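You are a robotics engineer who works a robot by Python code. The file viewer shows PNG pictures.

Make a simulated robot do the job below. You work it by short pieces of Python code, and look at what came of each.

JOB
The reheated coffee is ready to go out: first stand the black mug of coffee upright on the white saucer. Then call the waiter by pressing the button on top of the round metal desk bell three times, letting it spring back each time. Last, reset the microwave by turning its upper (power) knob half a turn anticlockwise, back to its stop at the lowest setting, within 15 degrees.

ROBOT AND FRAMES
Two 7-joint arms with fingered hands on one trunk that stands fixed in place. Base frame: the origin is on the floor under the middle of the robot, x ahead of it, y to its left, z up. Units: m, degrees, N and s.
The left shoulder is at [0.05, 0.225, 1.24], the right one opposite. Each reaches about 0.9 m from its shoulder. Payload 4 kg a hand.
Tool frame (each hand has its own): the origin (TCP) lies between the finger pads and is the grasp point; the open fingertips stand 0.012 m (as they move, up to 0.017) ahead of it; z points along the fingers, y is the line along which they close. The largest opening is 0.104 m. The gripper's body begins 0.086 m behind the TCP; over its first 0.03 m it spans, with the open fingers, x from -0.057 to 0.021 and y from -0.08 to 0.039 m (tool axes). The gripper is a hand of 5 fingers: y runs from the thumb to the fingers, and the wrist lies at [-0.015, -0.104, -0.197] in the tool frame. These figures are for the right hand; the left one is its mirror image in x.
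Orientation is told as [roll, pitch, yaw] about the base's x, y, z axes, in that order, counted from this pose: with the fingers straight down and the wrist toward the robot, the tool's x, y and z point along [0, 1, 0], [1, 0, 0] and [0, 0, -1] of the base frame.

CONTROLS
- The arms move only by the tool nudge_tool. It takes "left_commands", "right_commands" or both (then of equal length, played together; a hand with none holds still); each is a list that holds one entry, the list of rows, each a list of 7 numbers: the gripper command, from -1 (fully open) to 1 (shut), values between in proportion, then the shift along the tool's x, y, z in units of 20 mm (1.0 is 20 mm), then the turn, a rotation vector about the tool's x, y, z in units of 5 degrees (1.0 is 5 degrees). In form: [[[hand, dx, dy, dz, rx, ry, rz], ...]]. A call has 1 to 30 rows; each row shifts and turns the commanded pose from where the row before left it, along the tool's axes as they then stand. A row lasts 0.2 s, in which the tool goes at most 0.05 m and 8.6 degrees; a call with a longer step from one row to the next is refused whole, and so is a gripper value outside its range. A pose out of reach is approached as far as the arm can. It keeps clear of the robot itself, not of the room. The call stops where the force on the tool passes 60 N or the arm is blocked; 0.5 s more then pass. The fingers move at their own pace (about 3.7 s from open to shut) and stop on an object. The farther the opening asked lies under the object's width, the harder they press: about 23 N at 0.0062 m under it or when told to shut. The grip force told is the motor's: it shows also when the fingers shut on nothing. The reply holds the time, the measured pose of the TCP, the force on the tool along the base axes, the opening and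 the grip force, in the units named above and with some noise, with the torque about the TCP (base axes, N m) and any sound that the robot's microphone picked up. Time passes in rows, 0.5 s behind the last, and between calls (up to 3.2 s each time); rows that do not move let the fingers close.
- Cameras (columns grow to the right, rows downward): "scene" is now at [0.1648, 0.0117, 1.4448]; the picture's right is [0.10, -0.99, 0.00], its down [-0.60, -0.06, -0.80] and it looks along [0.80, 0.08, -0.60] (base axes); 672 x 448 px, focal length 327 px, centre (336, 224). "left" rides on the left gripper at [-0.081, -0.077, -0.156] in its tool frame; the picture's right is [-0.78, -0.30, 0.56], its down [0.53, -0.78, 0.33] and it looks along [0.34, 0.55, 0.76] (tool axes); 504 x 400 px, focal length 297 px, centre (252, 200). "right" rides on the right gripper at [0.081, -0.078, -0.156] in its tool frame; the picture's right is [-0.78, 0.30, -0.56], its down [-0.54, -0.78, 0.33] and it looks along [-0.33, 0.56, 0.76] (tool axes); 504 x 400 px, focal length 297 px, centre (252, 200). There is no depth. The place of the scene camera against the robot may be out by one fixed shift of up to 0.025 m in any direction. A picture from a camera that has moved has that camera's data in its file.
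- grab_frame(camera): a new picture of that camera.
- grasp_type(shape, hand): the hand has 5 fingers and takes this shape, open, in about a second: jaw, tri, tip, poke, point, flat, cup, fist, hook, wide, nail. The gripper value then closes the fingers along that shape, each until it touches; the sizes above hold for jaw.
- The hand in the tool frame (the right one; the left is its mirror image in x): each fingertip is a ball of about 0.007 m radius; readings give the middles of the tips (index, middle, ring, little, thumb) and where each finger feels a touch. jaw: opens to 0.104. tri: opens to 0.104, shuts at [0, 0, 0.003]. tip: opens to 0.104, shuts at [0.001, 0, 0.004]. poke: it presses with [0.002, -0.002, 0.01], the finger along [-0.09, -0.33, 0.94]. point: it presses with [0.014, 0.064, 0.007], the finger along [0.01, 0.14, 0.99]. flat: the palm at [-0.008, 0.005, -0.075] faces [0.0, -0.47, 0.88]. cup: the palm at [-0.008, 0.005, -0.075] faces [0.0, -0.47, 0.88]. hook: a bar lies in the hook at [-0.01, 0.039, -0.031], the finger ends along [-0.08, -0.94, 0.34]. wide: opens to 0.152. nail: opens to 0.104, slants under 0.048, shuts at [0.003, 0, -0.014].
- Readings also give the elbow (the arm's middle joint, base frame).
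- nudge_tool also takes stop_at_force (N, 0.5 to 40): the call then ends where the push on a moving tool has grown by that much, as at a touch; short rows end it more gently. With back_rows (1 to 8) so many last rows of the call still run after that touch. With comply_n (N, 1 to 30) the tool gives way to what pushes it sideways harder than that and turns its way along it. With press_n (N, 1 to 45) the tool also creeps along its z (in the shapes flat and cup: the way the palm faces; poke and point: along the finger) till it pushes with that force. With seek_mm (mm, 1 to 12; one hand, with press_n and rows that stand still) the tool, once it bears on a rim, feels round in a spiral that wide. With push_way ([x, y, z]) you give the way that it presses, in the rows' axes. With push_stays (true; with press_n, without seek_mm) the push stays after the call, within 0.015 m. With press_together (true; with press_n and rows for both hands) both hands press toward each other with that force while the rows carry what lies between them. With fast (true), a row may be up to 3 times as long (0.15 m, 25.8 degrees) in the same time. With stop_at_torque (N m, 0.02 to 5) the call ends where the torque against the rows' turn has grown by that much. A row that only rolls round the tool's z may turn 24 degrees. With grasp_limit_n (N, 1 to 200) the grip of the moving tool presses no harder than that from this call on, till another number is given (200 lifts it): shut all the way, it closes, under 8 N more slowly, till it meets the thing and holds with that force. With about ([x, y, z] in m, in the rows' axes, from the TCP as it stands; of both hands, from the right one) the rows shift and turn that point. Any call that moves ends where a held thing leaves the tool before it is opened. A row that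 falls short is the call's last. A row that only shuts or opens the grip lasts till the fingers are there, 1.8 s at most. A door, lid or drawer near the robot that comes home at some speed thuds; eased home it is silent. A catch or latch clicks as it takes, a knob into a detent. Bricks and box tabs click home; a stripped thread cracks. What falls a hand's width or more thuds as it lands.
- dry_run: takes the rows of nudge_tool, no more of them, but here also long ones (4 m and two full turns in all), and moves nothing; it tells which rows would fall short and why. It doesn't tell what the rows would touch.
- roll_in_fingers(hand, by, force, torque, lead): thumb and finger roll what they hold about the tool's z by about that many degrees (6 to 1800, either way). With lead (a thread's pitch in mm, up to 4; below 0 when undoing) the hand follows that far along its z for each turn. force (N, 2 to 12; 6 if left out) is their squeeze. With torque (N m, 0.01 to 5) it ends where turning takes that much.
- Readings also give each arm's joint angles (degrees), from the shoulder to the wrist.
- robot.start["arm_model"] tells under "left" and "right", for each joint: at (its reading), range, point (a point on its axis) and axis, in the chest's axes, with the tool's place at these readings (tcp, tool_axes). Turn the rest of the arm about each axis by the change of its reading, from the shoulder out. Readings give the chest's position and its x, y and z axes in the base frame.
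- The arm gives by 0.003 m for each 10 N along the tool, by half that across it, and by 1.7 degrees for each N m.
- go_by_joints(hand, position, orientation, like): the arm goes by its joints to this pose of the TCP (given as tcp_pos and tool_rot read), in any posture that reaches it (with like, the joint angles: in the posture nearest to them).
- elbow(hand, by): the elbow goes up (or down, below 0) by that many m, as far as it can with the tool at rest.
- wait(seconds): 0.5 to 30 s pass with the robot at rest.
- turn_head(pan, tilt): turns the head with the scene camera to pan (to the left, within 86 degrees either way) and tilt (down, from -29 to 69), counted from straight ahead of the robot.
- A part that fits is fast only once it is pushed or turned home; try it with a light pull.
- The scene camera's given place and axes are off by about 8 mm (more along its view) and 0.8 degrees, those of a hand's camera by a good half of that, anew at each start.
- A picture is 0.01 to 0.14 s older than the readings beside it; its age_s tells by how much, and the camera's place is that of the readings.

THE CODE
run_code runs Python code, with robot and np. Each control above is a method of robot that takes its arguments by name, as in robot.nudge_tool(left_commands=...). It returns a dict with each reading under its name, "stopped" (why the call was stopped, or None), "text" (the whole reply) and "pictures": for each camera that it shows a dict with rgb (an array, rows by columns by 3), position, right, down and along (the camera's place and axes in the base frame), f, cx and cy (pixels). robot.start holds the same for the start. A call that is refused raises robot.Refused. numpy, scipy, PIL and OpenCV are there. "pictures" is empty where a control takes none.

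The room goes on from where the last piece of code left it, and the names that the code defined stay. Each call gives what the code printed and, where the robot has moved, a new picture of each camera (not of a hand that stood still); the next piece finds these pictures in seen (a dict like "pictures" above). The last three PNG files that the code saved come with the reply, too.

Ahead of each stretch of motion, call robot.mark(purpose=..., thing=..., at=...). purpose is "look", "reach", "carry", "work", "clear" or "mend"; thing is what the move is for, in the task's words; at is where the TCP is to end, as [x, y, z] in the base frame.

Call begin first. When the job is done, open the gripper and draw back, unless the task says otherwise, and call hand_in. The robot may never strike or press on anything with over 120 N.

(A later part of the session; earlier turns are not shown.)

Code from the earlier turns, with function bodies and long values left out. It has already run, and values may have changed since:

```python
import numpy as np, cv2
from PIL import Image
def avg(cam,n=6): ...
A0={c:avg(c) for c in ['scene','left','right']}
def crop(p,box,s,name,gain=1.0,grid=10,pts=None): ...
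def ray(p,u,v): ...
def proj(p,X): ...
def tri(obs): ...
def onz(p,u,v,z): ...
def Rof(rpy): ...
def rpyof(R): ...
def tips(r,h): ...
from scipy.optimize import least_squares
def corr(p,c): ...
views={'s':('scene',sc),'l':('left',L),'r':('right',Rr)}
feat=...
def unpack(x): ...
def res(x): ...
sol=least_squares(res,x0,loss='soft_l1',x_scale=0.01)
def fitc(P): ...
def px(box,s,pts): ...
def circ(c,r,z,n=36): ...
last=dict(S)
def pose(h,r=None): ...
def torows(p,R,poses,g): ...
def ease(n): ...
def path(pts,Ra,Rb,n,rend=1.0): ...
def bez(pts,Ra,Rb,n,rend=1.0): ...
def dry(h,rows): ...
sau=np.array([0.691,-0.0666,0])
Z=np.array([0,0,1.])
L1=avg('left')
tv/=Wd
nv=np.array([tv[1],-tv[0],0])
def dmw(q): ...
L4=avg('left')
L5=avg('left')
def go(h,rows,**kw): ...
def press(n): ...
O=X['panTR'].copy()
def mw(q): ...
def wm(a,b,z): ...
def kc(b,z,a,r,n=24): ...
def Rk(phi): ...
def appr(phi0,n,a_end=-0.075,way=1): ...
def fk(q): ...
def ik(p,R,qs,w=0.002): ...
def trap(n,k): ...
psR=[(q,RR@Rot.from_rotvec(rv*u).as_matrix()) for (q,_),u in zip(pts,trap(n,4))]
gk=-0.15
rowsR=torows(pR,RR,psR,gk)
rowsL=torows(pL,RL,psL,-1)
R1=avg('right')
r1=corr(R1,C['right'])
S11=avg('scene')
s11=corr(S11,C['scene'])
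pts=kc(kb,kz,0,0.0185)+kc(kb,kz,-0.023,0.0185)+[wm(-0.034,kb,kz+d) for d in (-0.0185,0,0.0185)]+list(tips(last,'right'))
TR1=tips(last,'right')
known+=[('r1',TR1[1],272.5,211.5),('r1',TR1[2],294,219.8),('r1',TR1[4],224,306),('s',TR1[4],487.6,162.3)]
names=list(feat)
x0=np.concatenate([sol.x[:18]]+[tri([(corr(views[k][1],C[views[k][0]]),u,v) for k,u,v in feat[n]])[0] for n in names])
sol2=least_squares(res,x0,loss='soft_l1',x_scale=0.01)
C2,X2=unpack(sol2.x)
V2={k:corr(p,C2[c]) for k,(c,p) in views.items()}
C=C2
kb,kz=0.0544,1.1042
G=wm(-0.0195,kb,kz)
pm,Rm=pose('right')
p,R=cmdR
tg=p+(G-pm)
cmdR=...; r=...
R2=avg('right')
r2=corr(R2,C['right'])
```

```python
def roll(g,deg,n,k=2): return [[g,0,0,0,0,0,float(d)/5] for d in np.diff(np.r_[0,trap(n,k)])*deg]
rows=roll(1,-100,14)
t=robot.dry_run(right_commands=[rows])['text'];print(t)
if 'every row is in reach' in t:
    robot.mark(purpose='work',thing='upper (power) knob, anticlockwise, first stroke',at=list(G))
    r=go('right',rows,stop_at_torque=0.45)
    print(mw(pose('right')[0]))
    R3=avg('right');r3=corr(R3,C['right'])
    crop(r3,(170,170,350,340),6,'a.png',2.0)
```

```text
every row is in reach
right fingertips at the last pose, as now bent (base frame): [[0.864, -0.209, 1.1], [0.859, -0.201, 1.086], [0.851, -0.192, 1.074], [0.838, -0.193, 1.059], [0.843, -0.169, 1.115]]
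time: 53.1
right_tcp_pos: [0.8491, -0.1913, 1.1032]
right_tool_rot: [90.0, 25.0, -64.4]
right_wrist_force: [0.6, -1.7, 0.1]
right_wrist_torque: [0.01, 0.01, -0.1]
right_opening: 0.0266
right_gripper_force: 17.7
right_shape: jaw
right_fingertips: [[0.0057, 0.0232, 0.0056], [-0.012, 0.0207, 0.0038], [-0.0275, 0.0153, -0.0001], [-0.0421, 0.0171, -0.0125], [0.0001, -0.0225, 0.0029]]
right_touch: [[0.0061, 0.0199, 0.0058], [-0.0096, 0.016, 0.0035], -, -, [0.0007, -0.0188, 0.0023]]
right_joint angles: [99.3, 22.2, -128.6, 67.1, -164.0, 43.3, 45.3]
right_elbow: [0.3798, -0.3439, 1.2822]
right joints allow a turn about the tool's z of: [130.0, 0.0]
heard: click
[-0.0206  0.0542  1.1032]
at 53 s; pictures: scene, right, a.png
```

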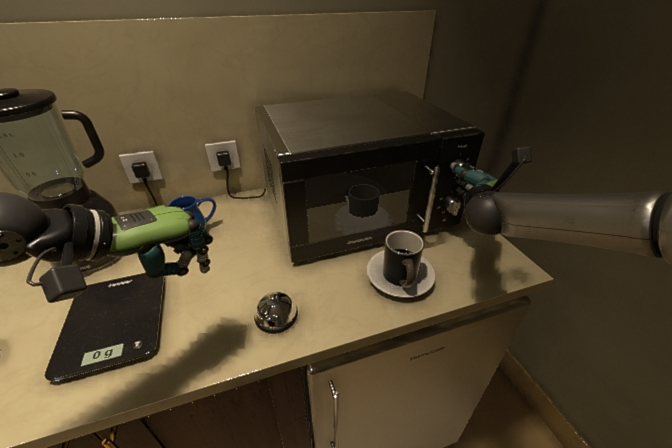

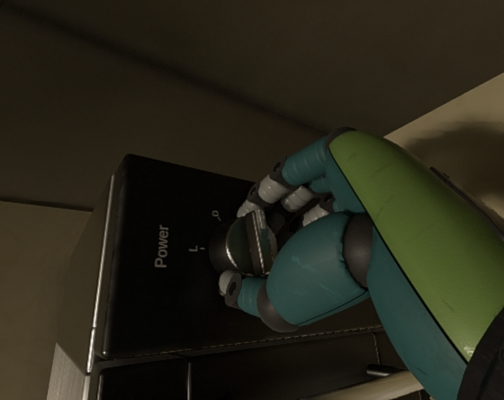

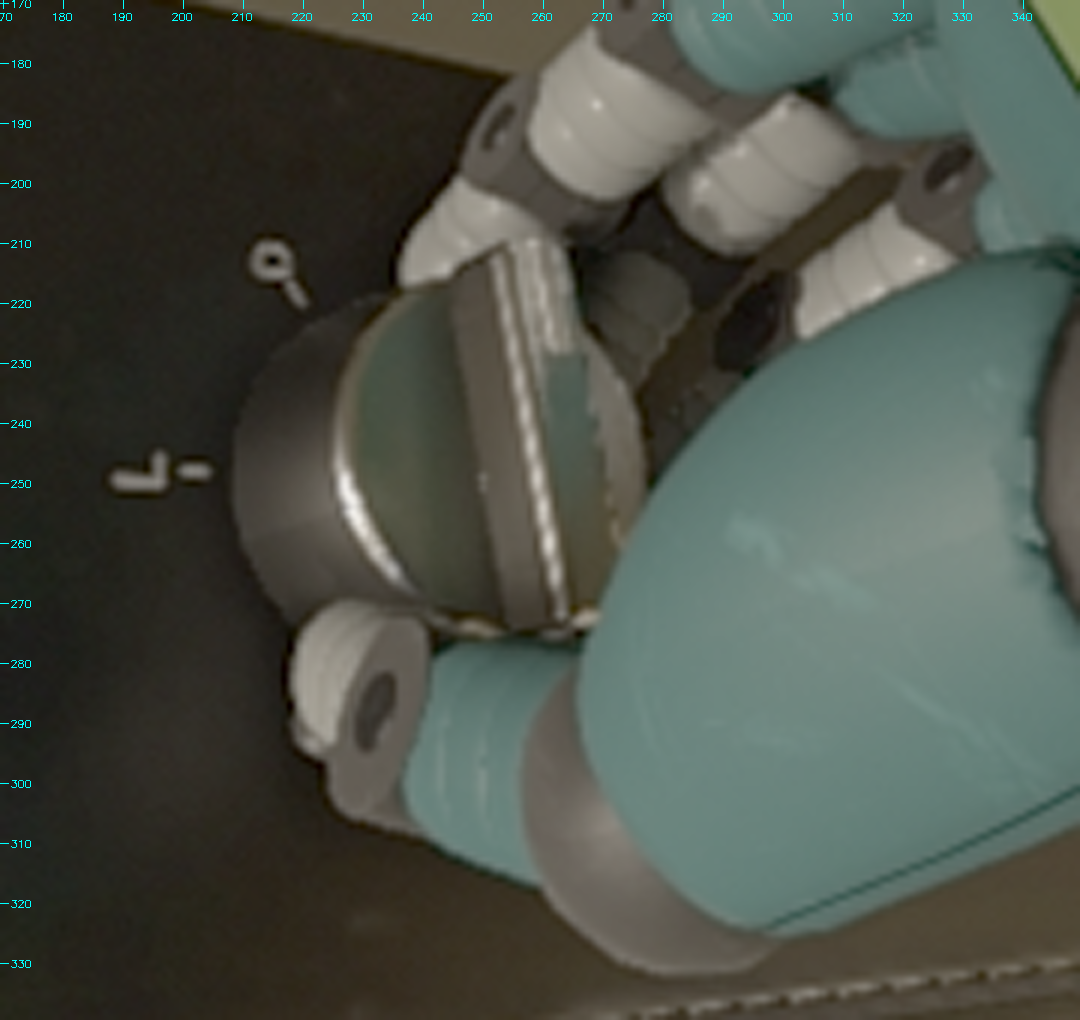

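```python
g2=-0.1
rows=[[g2,0,0,0,0,0,0]]+roll(g2,88,8,1)
t=robot.dry_run(right_commands=[rows+roll(1,-86,12)])['text'];print(t)
if 'every row is in reach' in t:
    robot.mark(purpose='reach',thing='upper (power) knob, new grip for the second stroke',at=list(G))
    r=go('right',rows)
    R4=avg('right');r4=corr(R4,C['right'])
    crop(r4,(170,170,350,340),6,'a.png',2.0)
    print(mw(pose('right')[0]))
```

```text
every row is in reach
right fingertips at the last pose, as now bent (base frame): [[0.864, -0.209, 1.099], [0.859, -0.2, 1.085], [0.85, -0.191, 1.074], [0.837, -0.191, 1.059], [0.844, -0.17, 1.115]]
time: 56.4
right_tcp_pos: [0.8484, -0.1893, 1.1049]
right_tool_rot: [-90.3, 66.8, 115.1]
right_wrist_force: [0.3, -0.6, -0.6]
right_wrist_torque: [0.0, -0.03, -0.05]
right_opening: 0.0567
right_gripper_force: 0.1
right_shape: jaw
right_fingertips: [[0.0061, 0.0354, 0.004], [-0.0113, 0.0365, 0.004], [-0.0272, 0.0357, 0.0001], [-0.042, 0.0384, -0.0132], [-0.0004, -0.0374, 0.0031]]
right_joint angles: [87.2, 29.9, -90.4, 47.9, -57.1, 37.8, -13.2]
right_elbow: [0.3624, -0.3788, 1.2233]
right joints allow a turn about the tool's z of: [40.0, -90.0]
[-0.0204  0.0563  1.1049]
at 56 s; pictures: scene, right, a.png
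```

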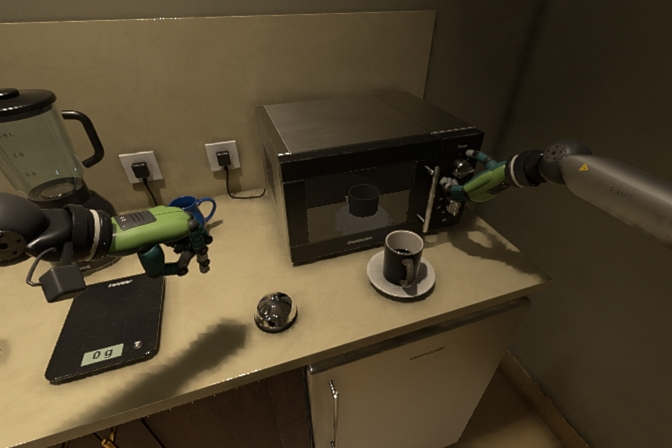

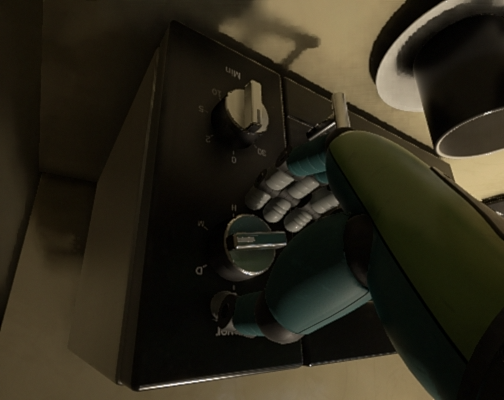

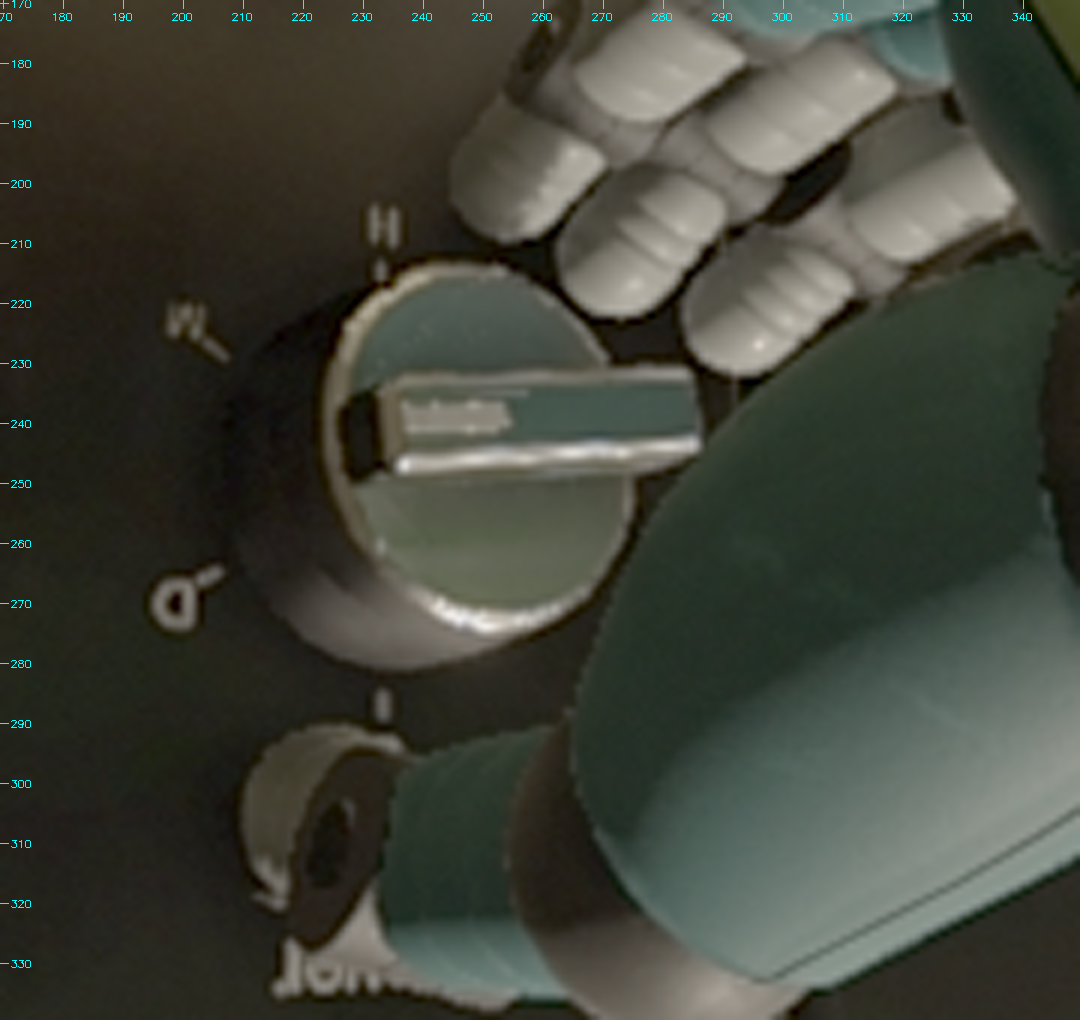

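```python
def ona(p,u,v,a):
    o,d=ray(p,u,v);return mw(o+d*(a-(o-O)@nv)/(d@nv))
def kang(p,ptr,tail,a=-0.036):
    d=ona(p,*ptr,a)-ona(p,*tail,a);return np.degrees(np.arctan2(-d[1],d[2])),np.linalg.norm(d)
ang=kang(r4,(236,240),(285.5,237.5));print('pointer, clockwise from the top:',ang,'L-H line',kang(r4,(233.3,287),(233,214.5),-0.003))
assert 70<ang[0]<86
p,R=pose('right')
d=R.T@(-0.0015*tv-0.001*Z)/0.02
r=go('right',[[0.2,*map(float,d),0,0,0],[1,0,0,0,0,0,0],[1,0,0,0,0,0,0]],grasp_limit_n=18)
tot=min(ang[0]+5,88)
rows=roll(1,-(tot-10),10,1)+[[1,0,0,0,0,0,-a/5] for a in (3,2,2,1.5,1.5)]
t=robot.dry_run(right_commands=[rows])['text'];print(t)
if 'every row is in reach' in t and r['right_gripper_force']>8:
    robot.mark(purpose='work',thing='upper (power) knob, anticlockwise to its stop at L',at=list(G))
    r=go('right',rows,stop_at_torque=0.3)
    R5=avg('right');r5=corr(R5,C['right'])
    crop(r5,(170,170,350,340),6,'a.png',2.0)
```

```text
pointer, clockwise from the top: (np.float64(80.82744707987369), np.float64(0.035757237029725886)) L-H line (np.float64(-0.0), np.float64(0.04830000000000001))
time: 58.3
right_tcp_pos: [0.8495, -0.1919, 1.1039]
right_tool_rot: [-90.2, 67.0, 115.3]
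right_wrist_force: [0.8, 0.2, 1.2]
right_mean force: [0.47, -0.03, 0.32]
right_wrist_torque: [0.0, 0.03, 0.01]
right_opening: 0.0282
right_gripper_force: 18.1
right_shape: jaw
right_fingertips: [[0.0061, 0.0231, 0.0036], [-0.0116, 0.0224, 0.0037], [-0.0269, 0.0163, -0.0001], [-0.0422, 0.0177, -0.0125], [-0.0001, -0.0229, 0.0032]]
right_touch: [[0.0045, 0.0187, 0.003], [-0.0086, 0.017, 0.004], -, -, [0.0005, -0.0181, 0.0031]]
right_joint angles: [87.0, 29.8, -90.2, 47.4, -57.1, 38.0, -13.6]
right_elbow: [0.3624, -0.3788, 1.2233]
right joints allow a turn about the tool's z of: [40.0, -90.0]
every row is in reach
right fingertips at the last pose, as now bent (base frame): [[0.864, -0.21, 1.098], [0.86, -0.203, 1.084], [0.851, -0.193, 1.072], [0.837, -0.194, 1.057], [0.844, -0.171, 1.114]]
time: 61.5
right_tcp_pos: [0.8494, -0.1906, 1.104]
right_tool_rot: [89.9, 27.4, -64.5]
right_wrist_force: [0.7, 0.1, 0.4]
right_wrist_torque: [0.07, 0.06, 0.0]
right_opening: 0.0269
right_gripper_force: 18.1
right_shape: jaw
right_fingertips: [[0.006, 0.0217, 0.0045], [-0.0107, 0.0201, 0.0042], [-0.0269, 0.0163, -0.0001], [-0.0428, 0.0166, -0.013], [0.0035, -0.0246, 0.0024]]
right_touch: [[0.0044, 0.0181, 0.0047], [-0.0088, 0.0158, 0.0042], -, -, [0.0022, -0.0185, 0.0031]]
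right_joint angles: [98.1, 23.6, -125.0, 67.2, -162.8, 42.7, 42.8]
right_elbow: [0.3754, -0.3496, 1.2738]
right joints allow a turn about the tool's z of: [130.0, -10.0]
heard: click, click
at 62 s; pictures: scene, right, a.png
```

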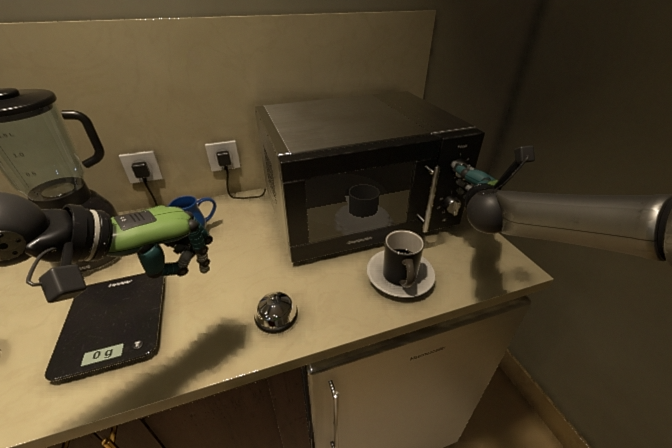

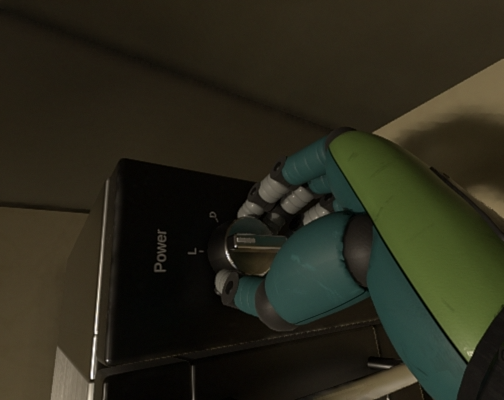

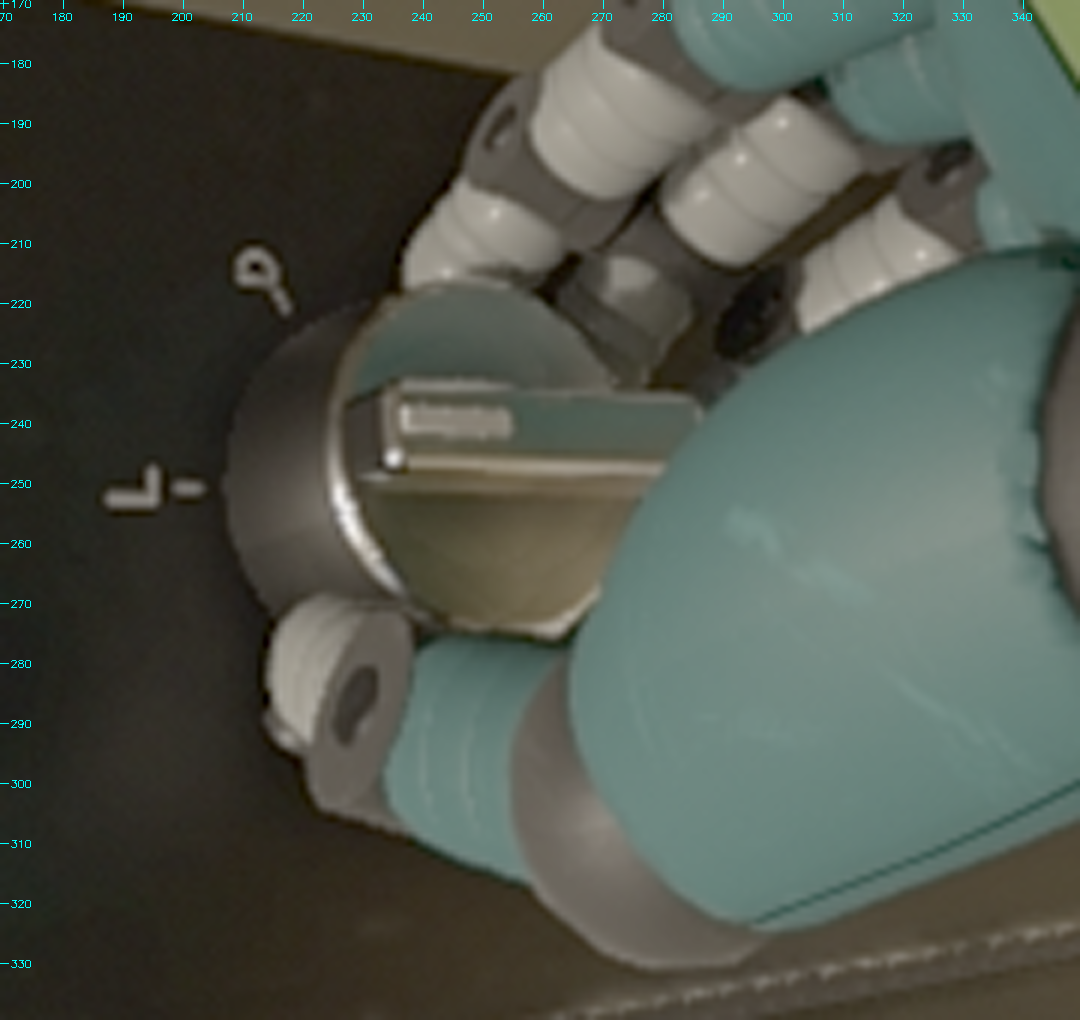

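```python
a5=kang(r5,(235.5,239.5),(285,241.8));print('pointer',a5)
assert abs(a5[0])<6
p,R=pose('right')
end=p-0.13*nv-0.04*tv+0.04*Z
ps=bez([p,p-0.09*nv,end],R,Rk(50),10)
gs=[g2 if mw(q)[0]>-0.06 else -1 for q,_ in ps]
rows=[[g2,0,0,0,0,0,0]]+torows(p,R,ps,gs)
t=robot.dry_run(right_commands=[rows])['text'];print(t)
if 'every row is in reach' in t:
    robot.mark(purpose='clear',thing='upper (power) knob of the microwave',at=list(end))
    r=go('right',rows)
    R6=avg('right');r6=corr(R6,C['right'])
    u,v=proj(r6,wm(-0.02,kb,kz)).astype(int);print(u,v)
    box6=(max(0,u-70),max(0,v-70),min(504,u+130),min(400,v+70));print(box6)
    crop(r6,box6,6,'a.png',2.0)
```

```text
pointer (np.float64(-0.32833898177073445), np.float64(0.03490057306119787))
every row is in reach
right fingertips at the last pose, as now bent (base frame): [[0.762, -0.3, 1.134], [0.757, -0.289, 1.122], [0.748, -0.278, 1.113], [0.732, -0.275, 1.1], [0.745, -0.267, 1.161]]
time: 65.1
right_tcp_pos: [0.7487, -0.2821, 1.1449]
right_tool_rot: [89.8, 39.6, -64.7]
right_wrist_force: [0.7, 0.1, -1.3]
right_wrist_torque: [0.02, 0.0, -0.01]
right_opening: 0.0972
right_gripper_force: 0.1
right_shape: jaw
right_fingertips: [[0.0057, 0.0585, 0.0032], [-0.0117, 0.0585, 0.0042], [-0.0267, 0.0593, 0.0001], [-0.0438, 0.0572, -0.0181], [0.0004, -0.06, 0.0003]]
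right_joint angles: [108.0, 48.8, -122.3, 95.2, -156.4, 42.9, 37.6]
right_elbow: [0.287, -0.4806, 1.3056]
right joints allow a turn about the tool's z of: [320.0, 0.0]
218 303
(np.int64(148), np.int64(233), np.int64(348), np.int64(373))
at 65 s; pictures: scene, right, a.png
```

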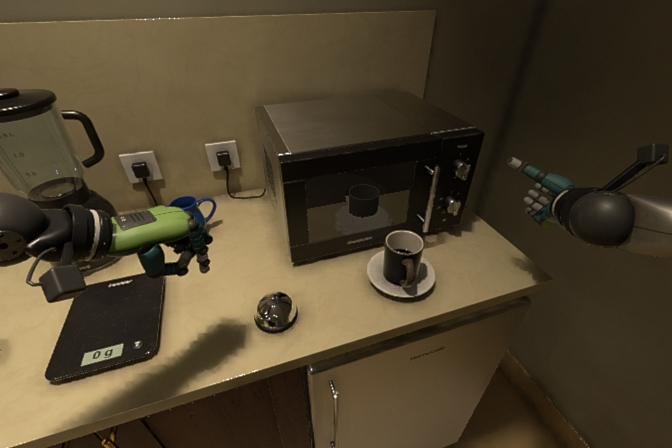

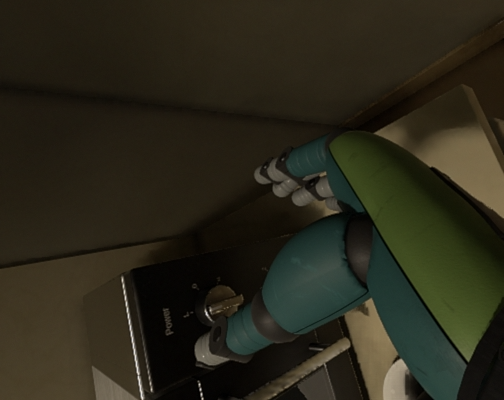

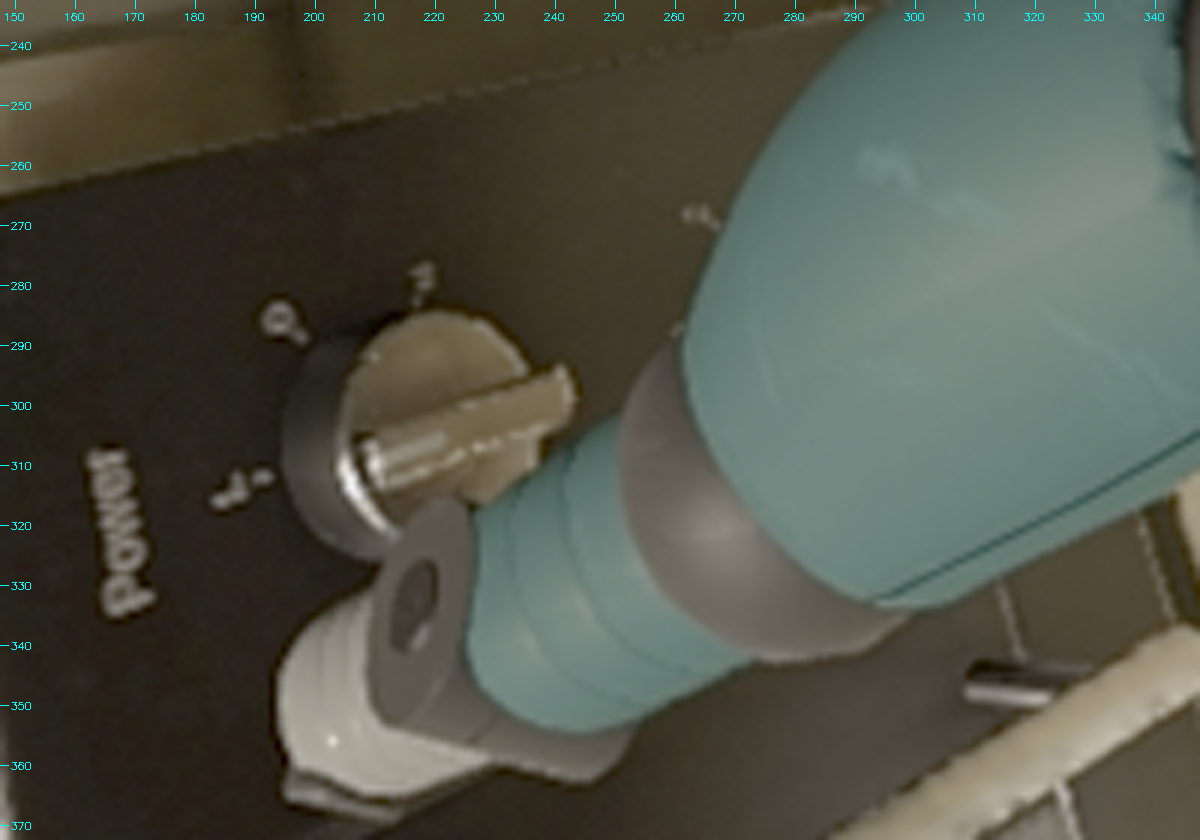

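```python
print('pointer',kang(r6,(209.5,310),(242.3,297.7)))
robot.mark(purpose='clear',thing='open the left hand at the end',at=list(pose('left')[0]))
r=robot.grasp_type(shape='jaw',hand='left');last.update(r);print(r['left_opening'],r['left_fingertips'])
SF=avg('scene');sf=corr(SF,C['scene']);LF=avg('left');lf=corr(LF,C['left'])
d=np.abs(SF['rgb']*A0['scene']['rgb'].mean()/SF['rgb'].mean()-A0['scene']['rgb']).mean(2)
Image.fromarray(cv2.resize(np.clip(d*4,0,255).astype(np.uint8),None,fx=1.6,fy=1.6)).save('a.png')
pts=circ(sau,0.0752,0.93,48)+circ(sau,0.039,1.013)
crop(sf,(350,130,490,310),6,'b.png',1.6,pts=pts)
crop(lf,(280,40,420,300),4,'c.png',1.8,grid=20)
```

```text
pointer (np.float64(-0.7598464256105064), np.float64(0.03770331550407742))
0.0944 [[-0.0047, 0.0558, 0.0032], [0.0112, 0.0513, 0.0052], [0.0281, 0.054, 0.0021], [0.0453, 0.0468, -0.0133], [-0.0004, -0.056, 0.0035]]
at 66 s; pictures: scene, left, a.png, b.png, c.png
```

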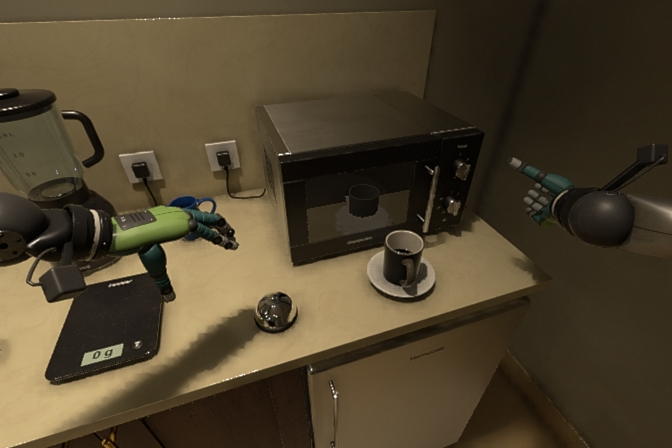

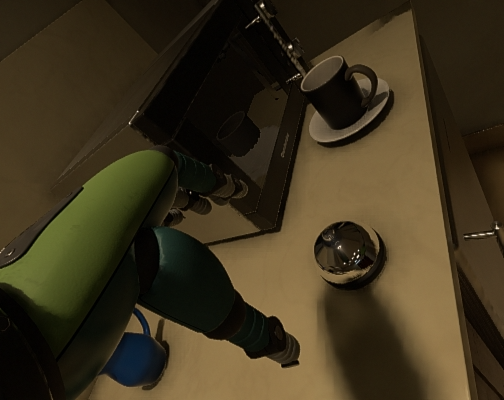

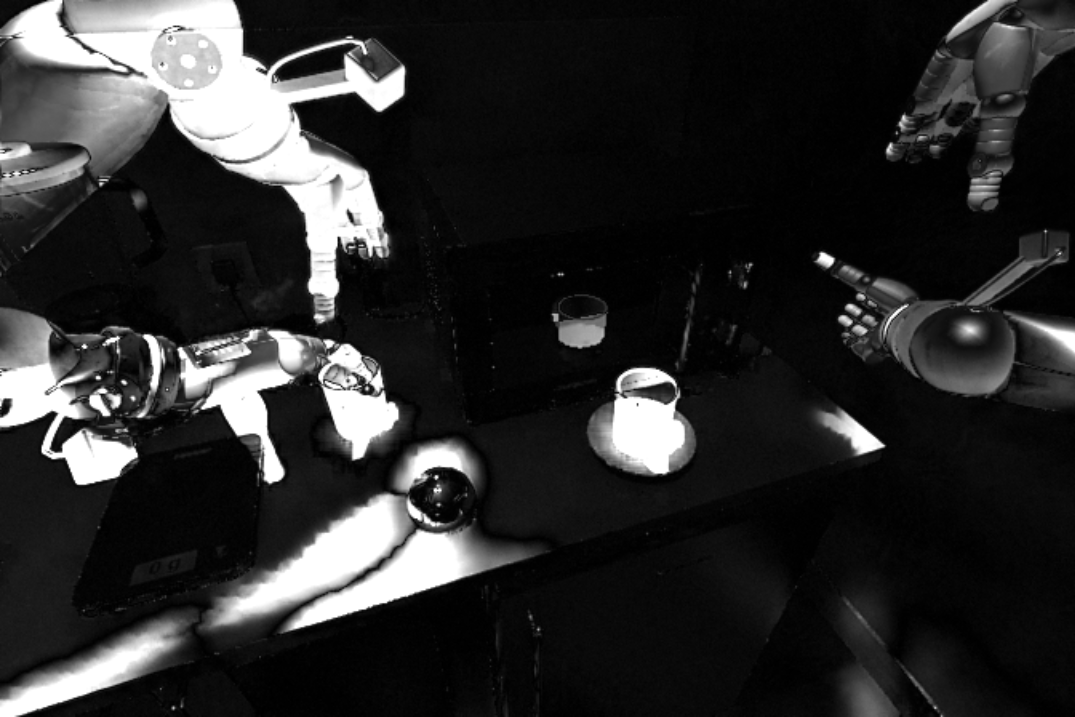

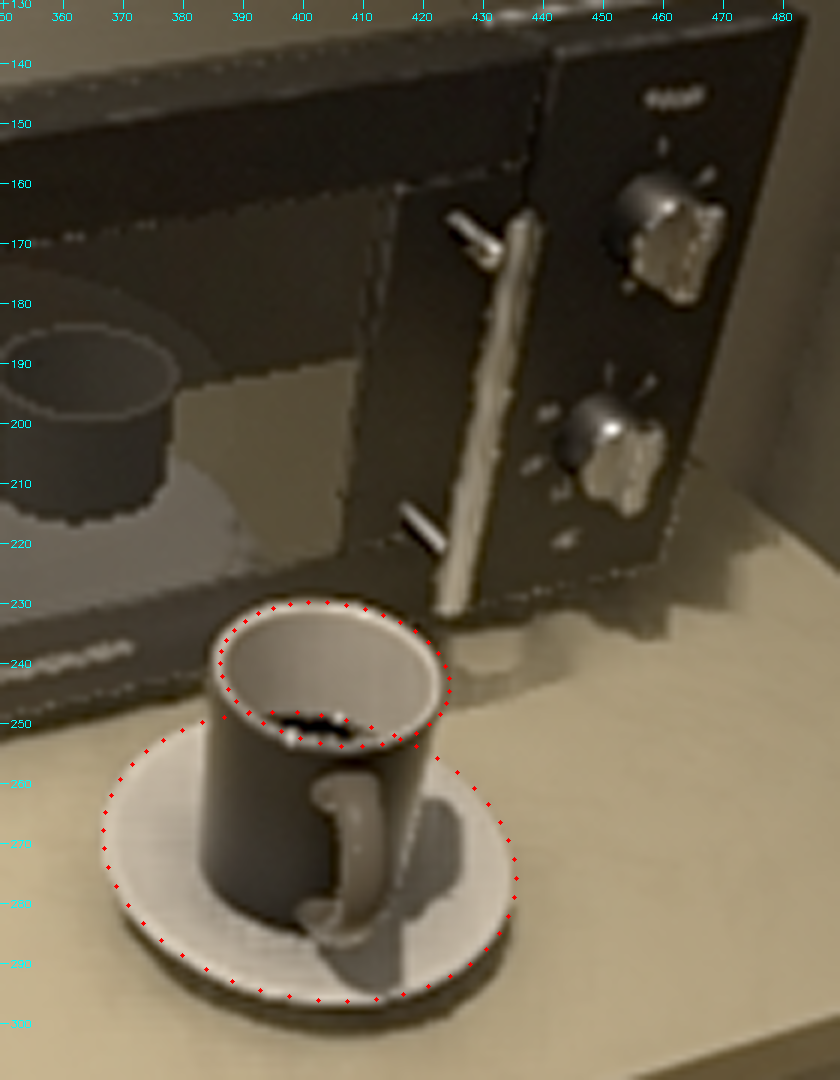

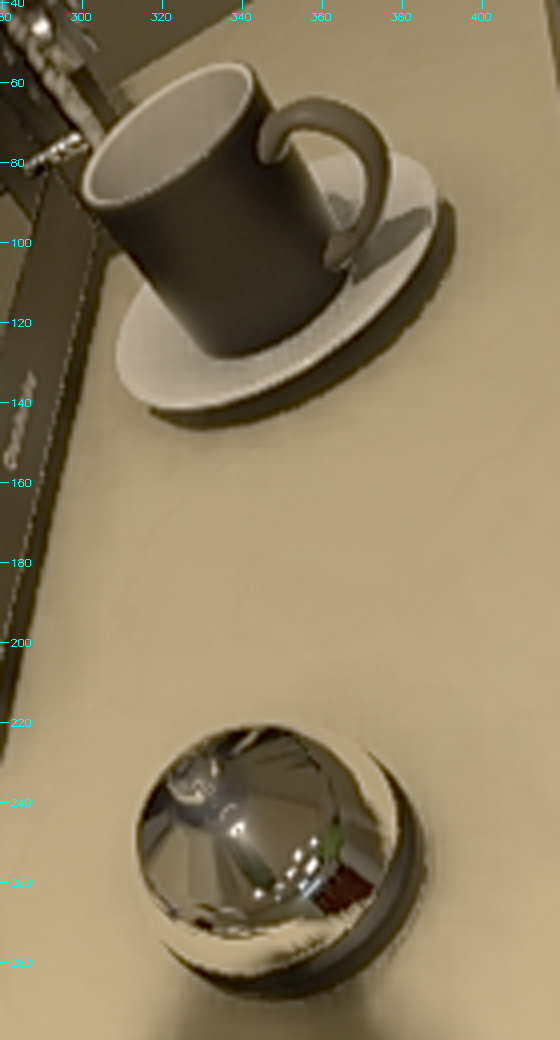

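Request:
hand_in()

```text
Handed in.
```

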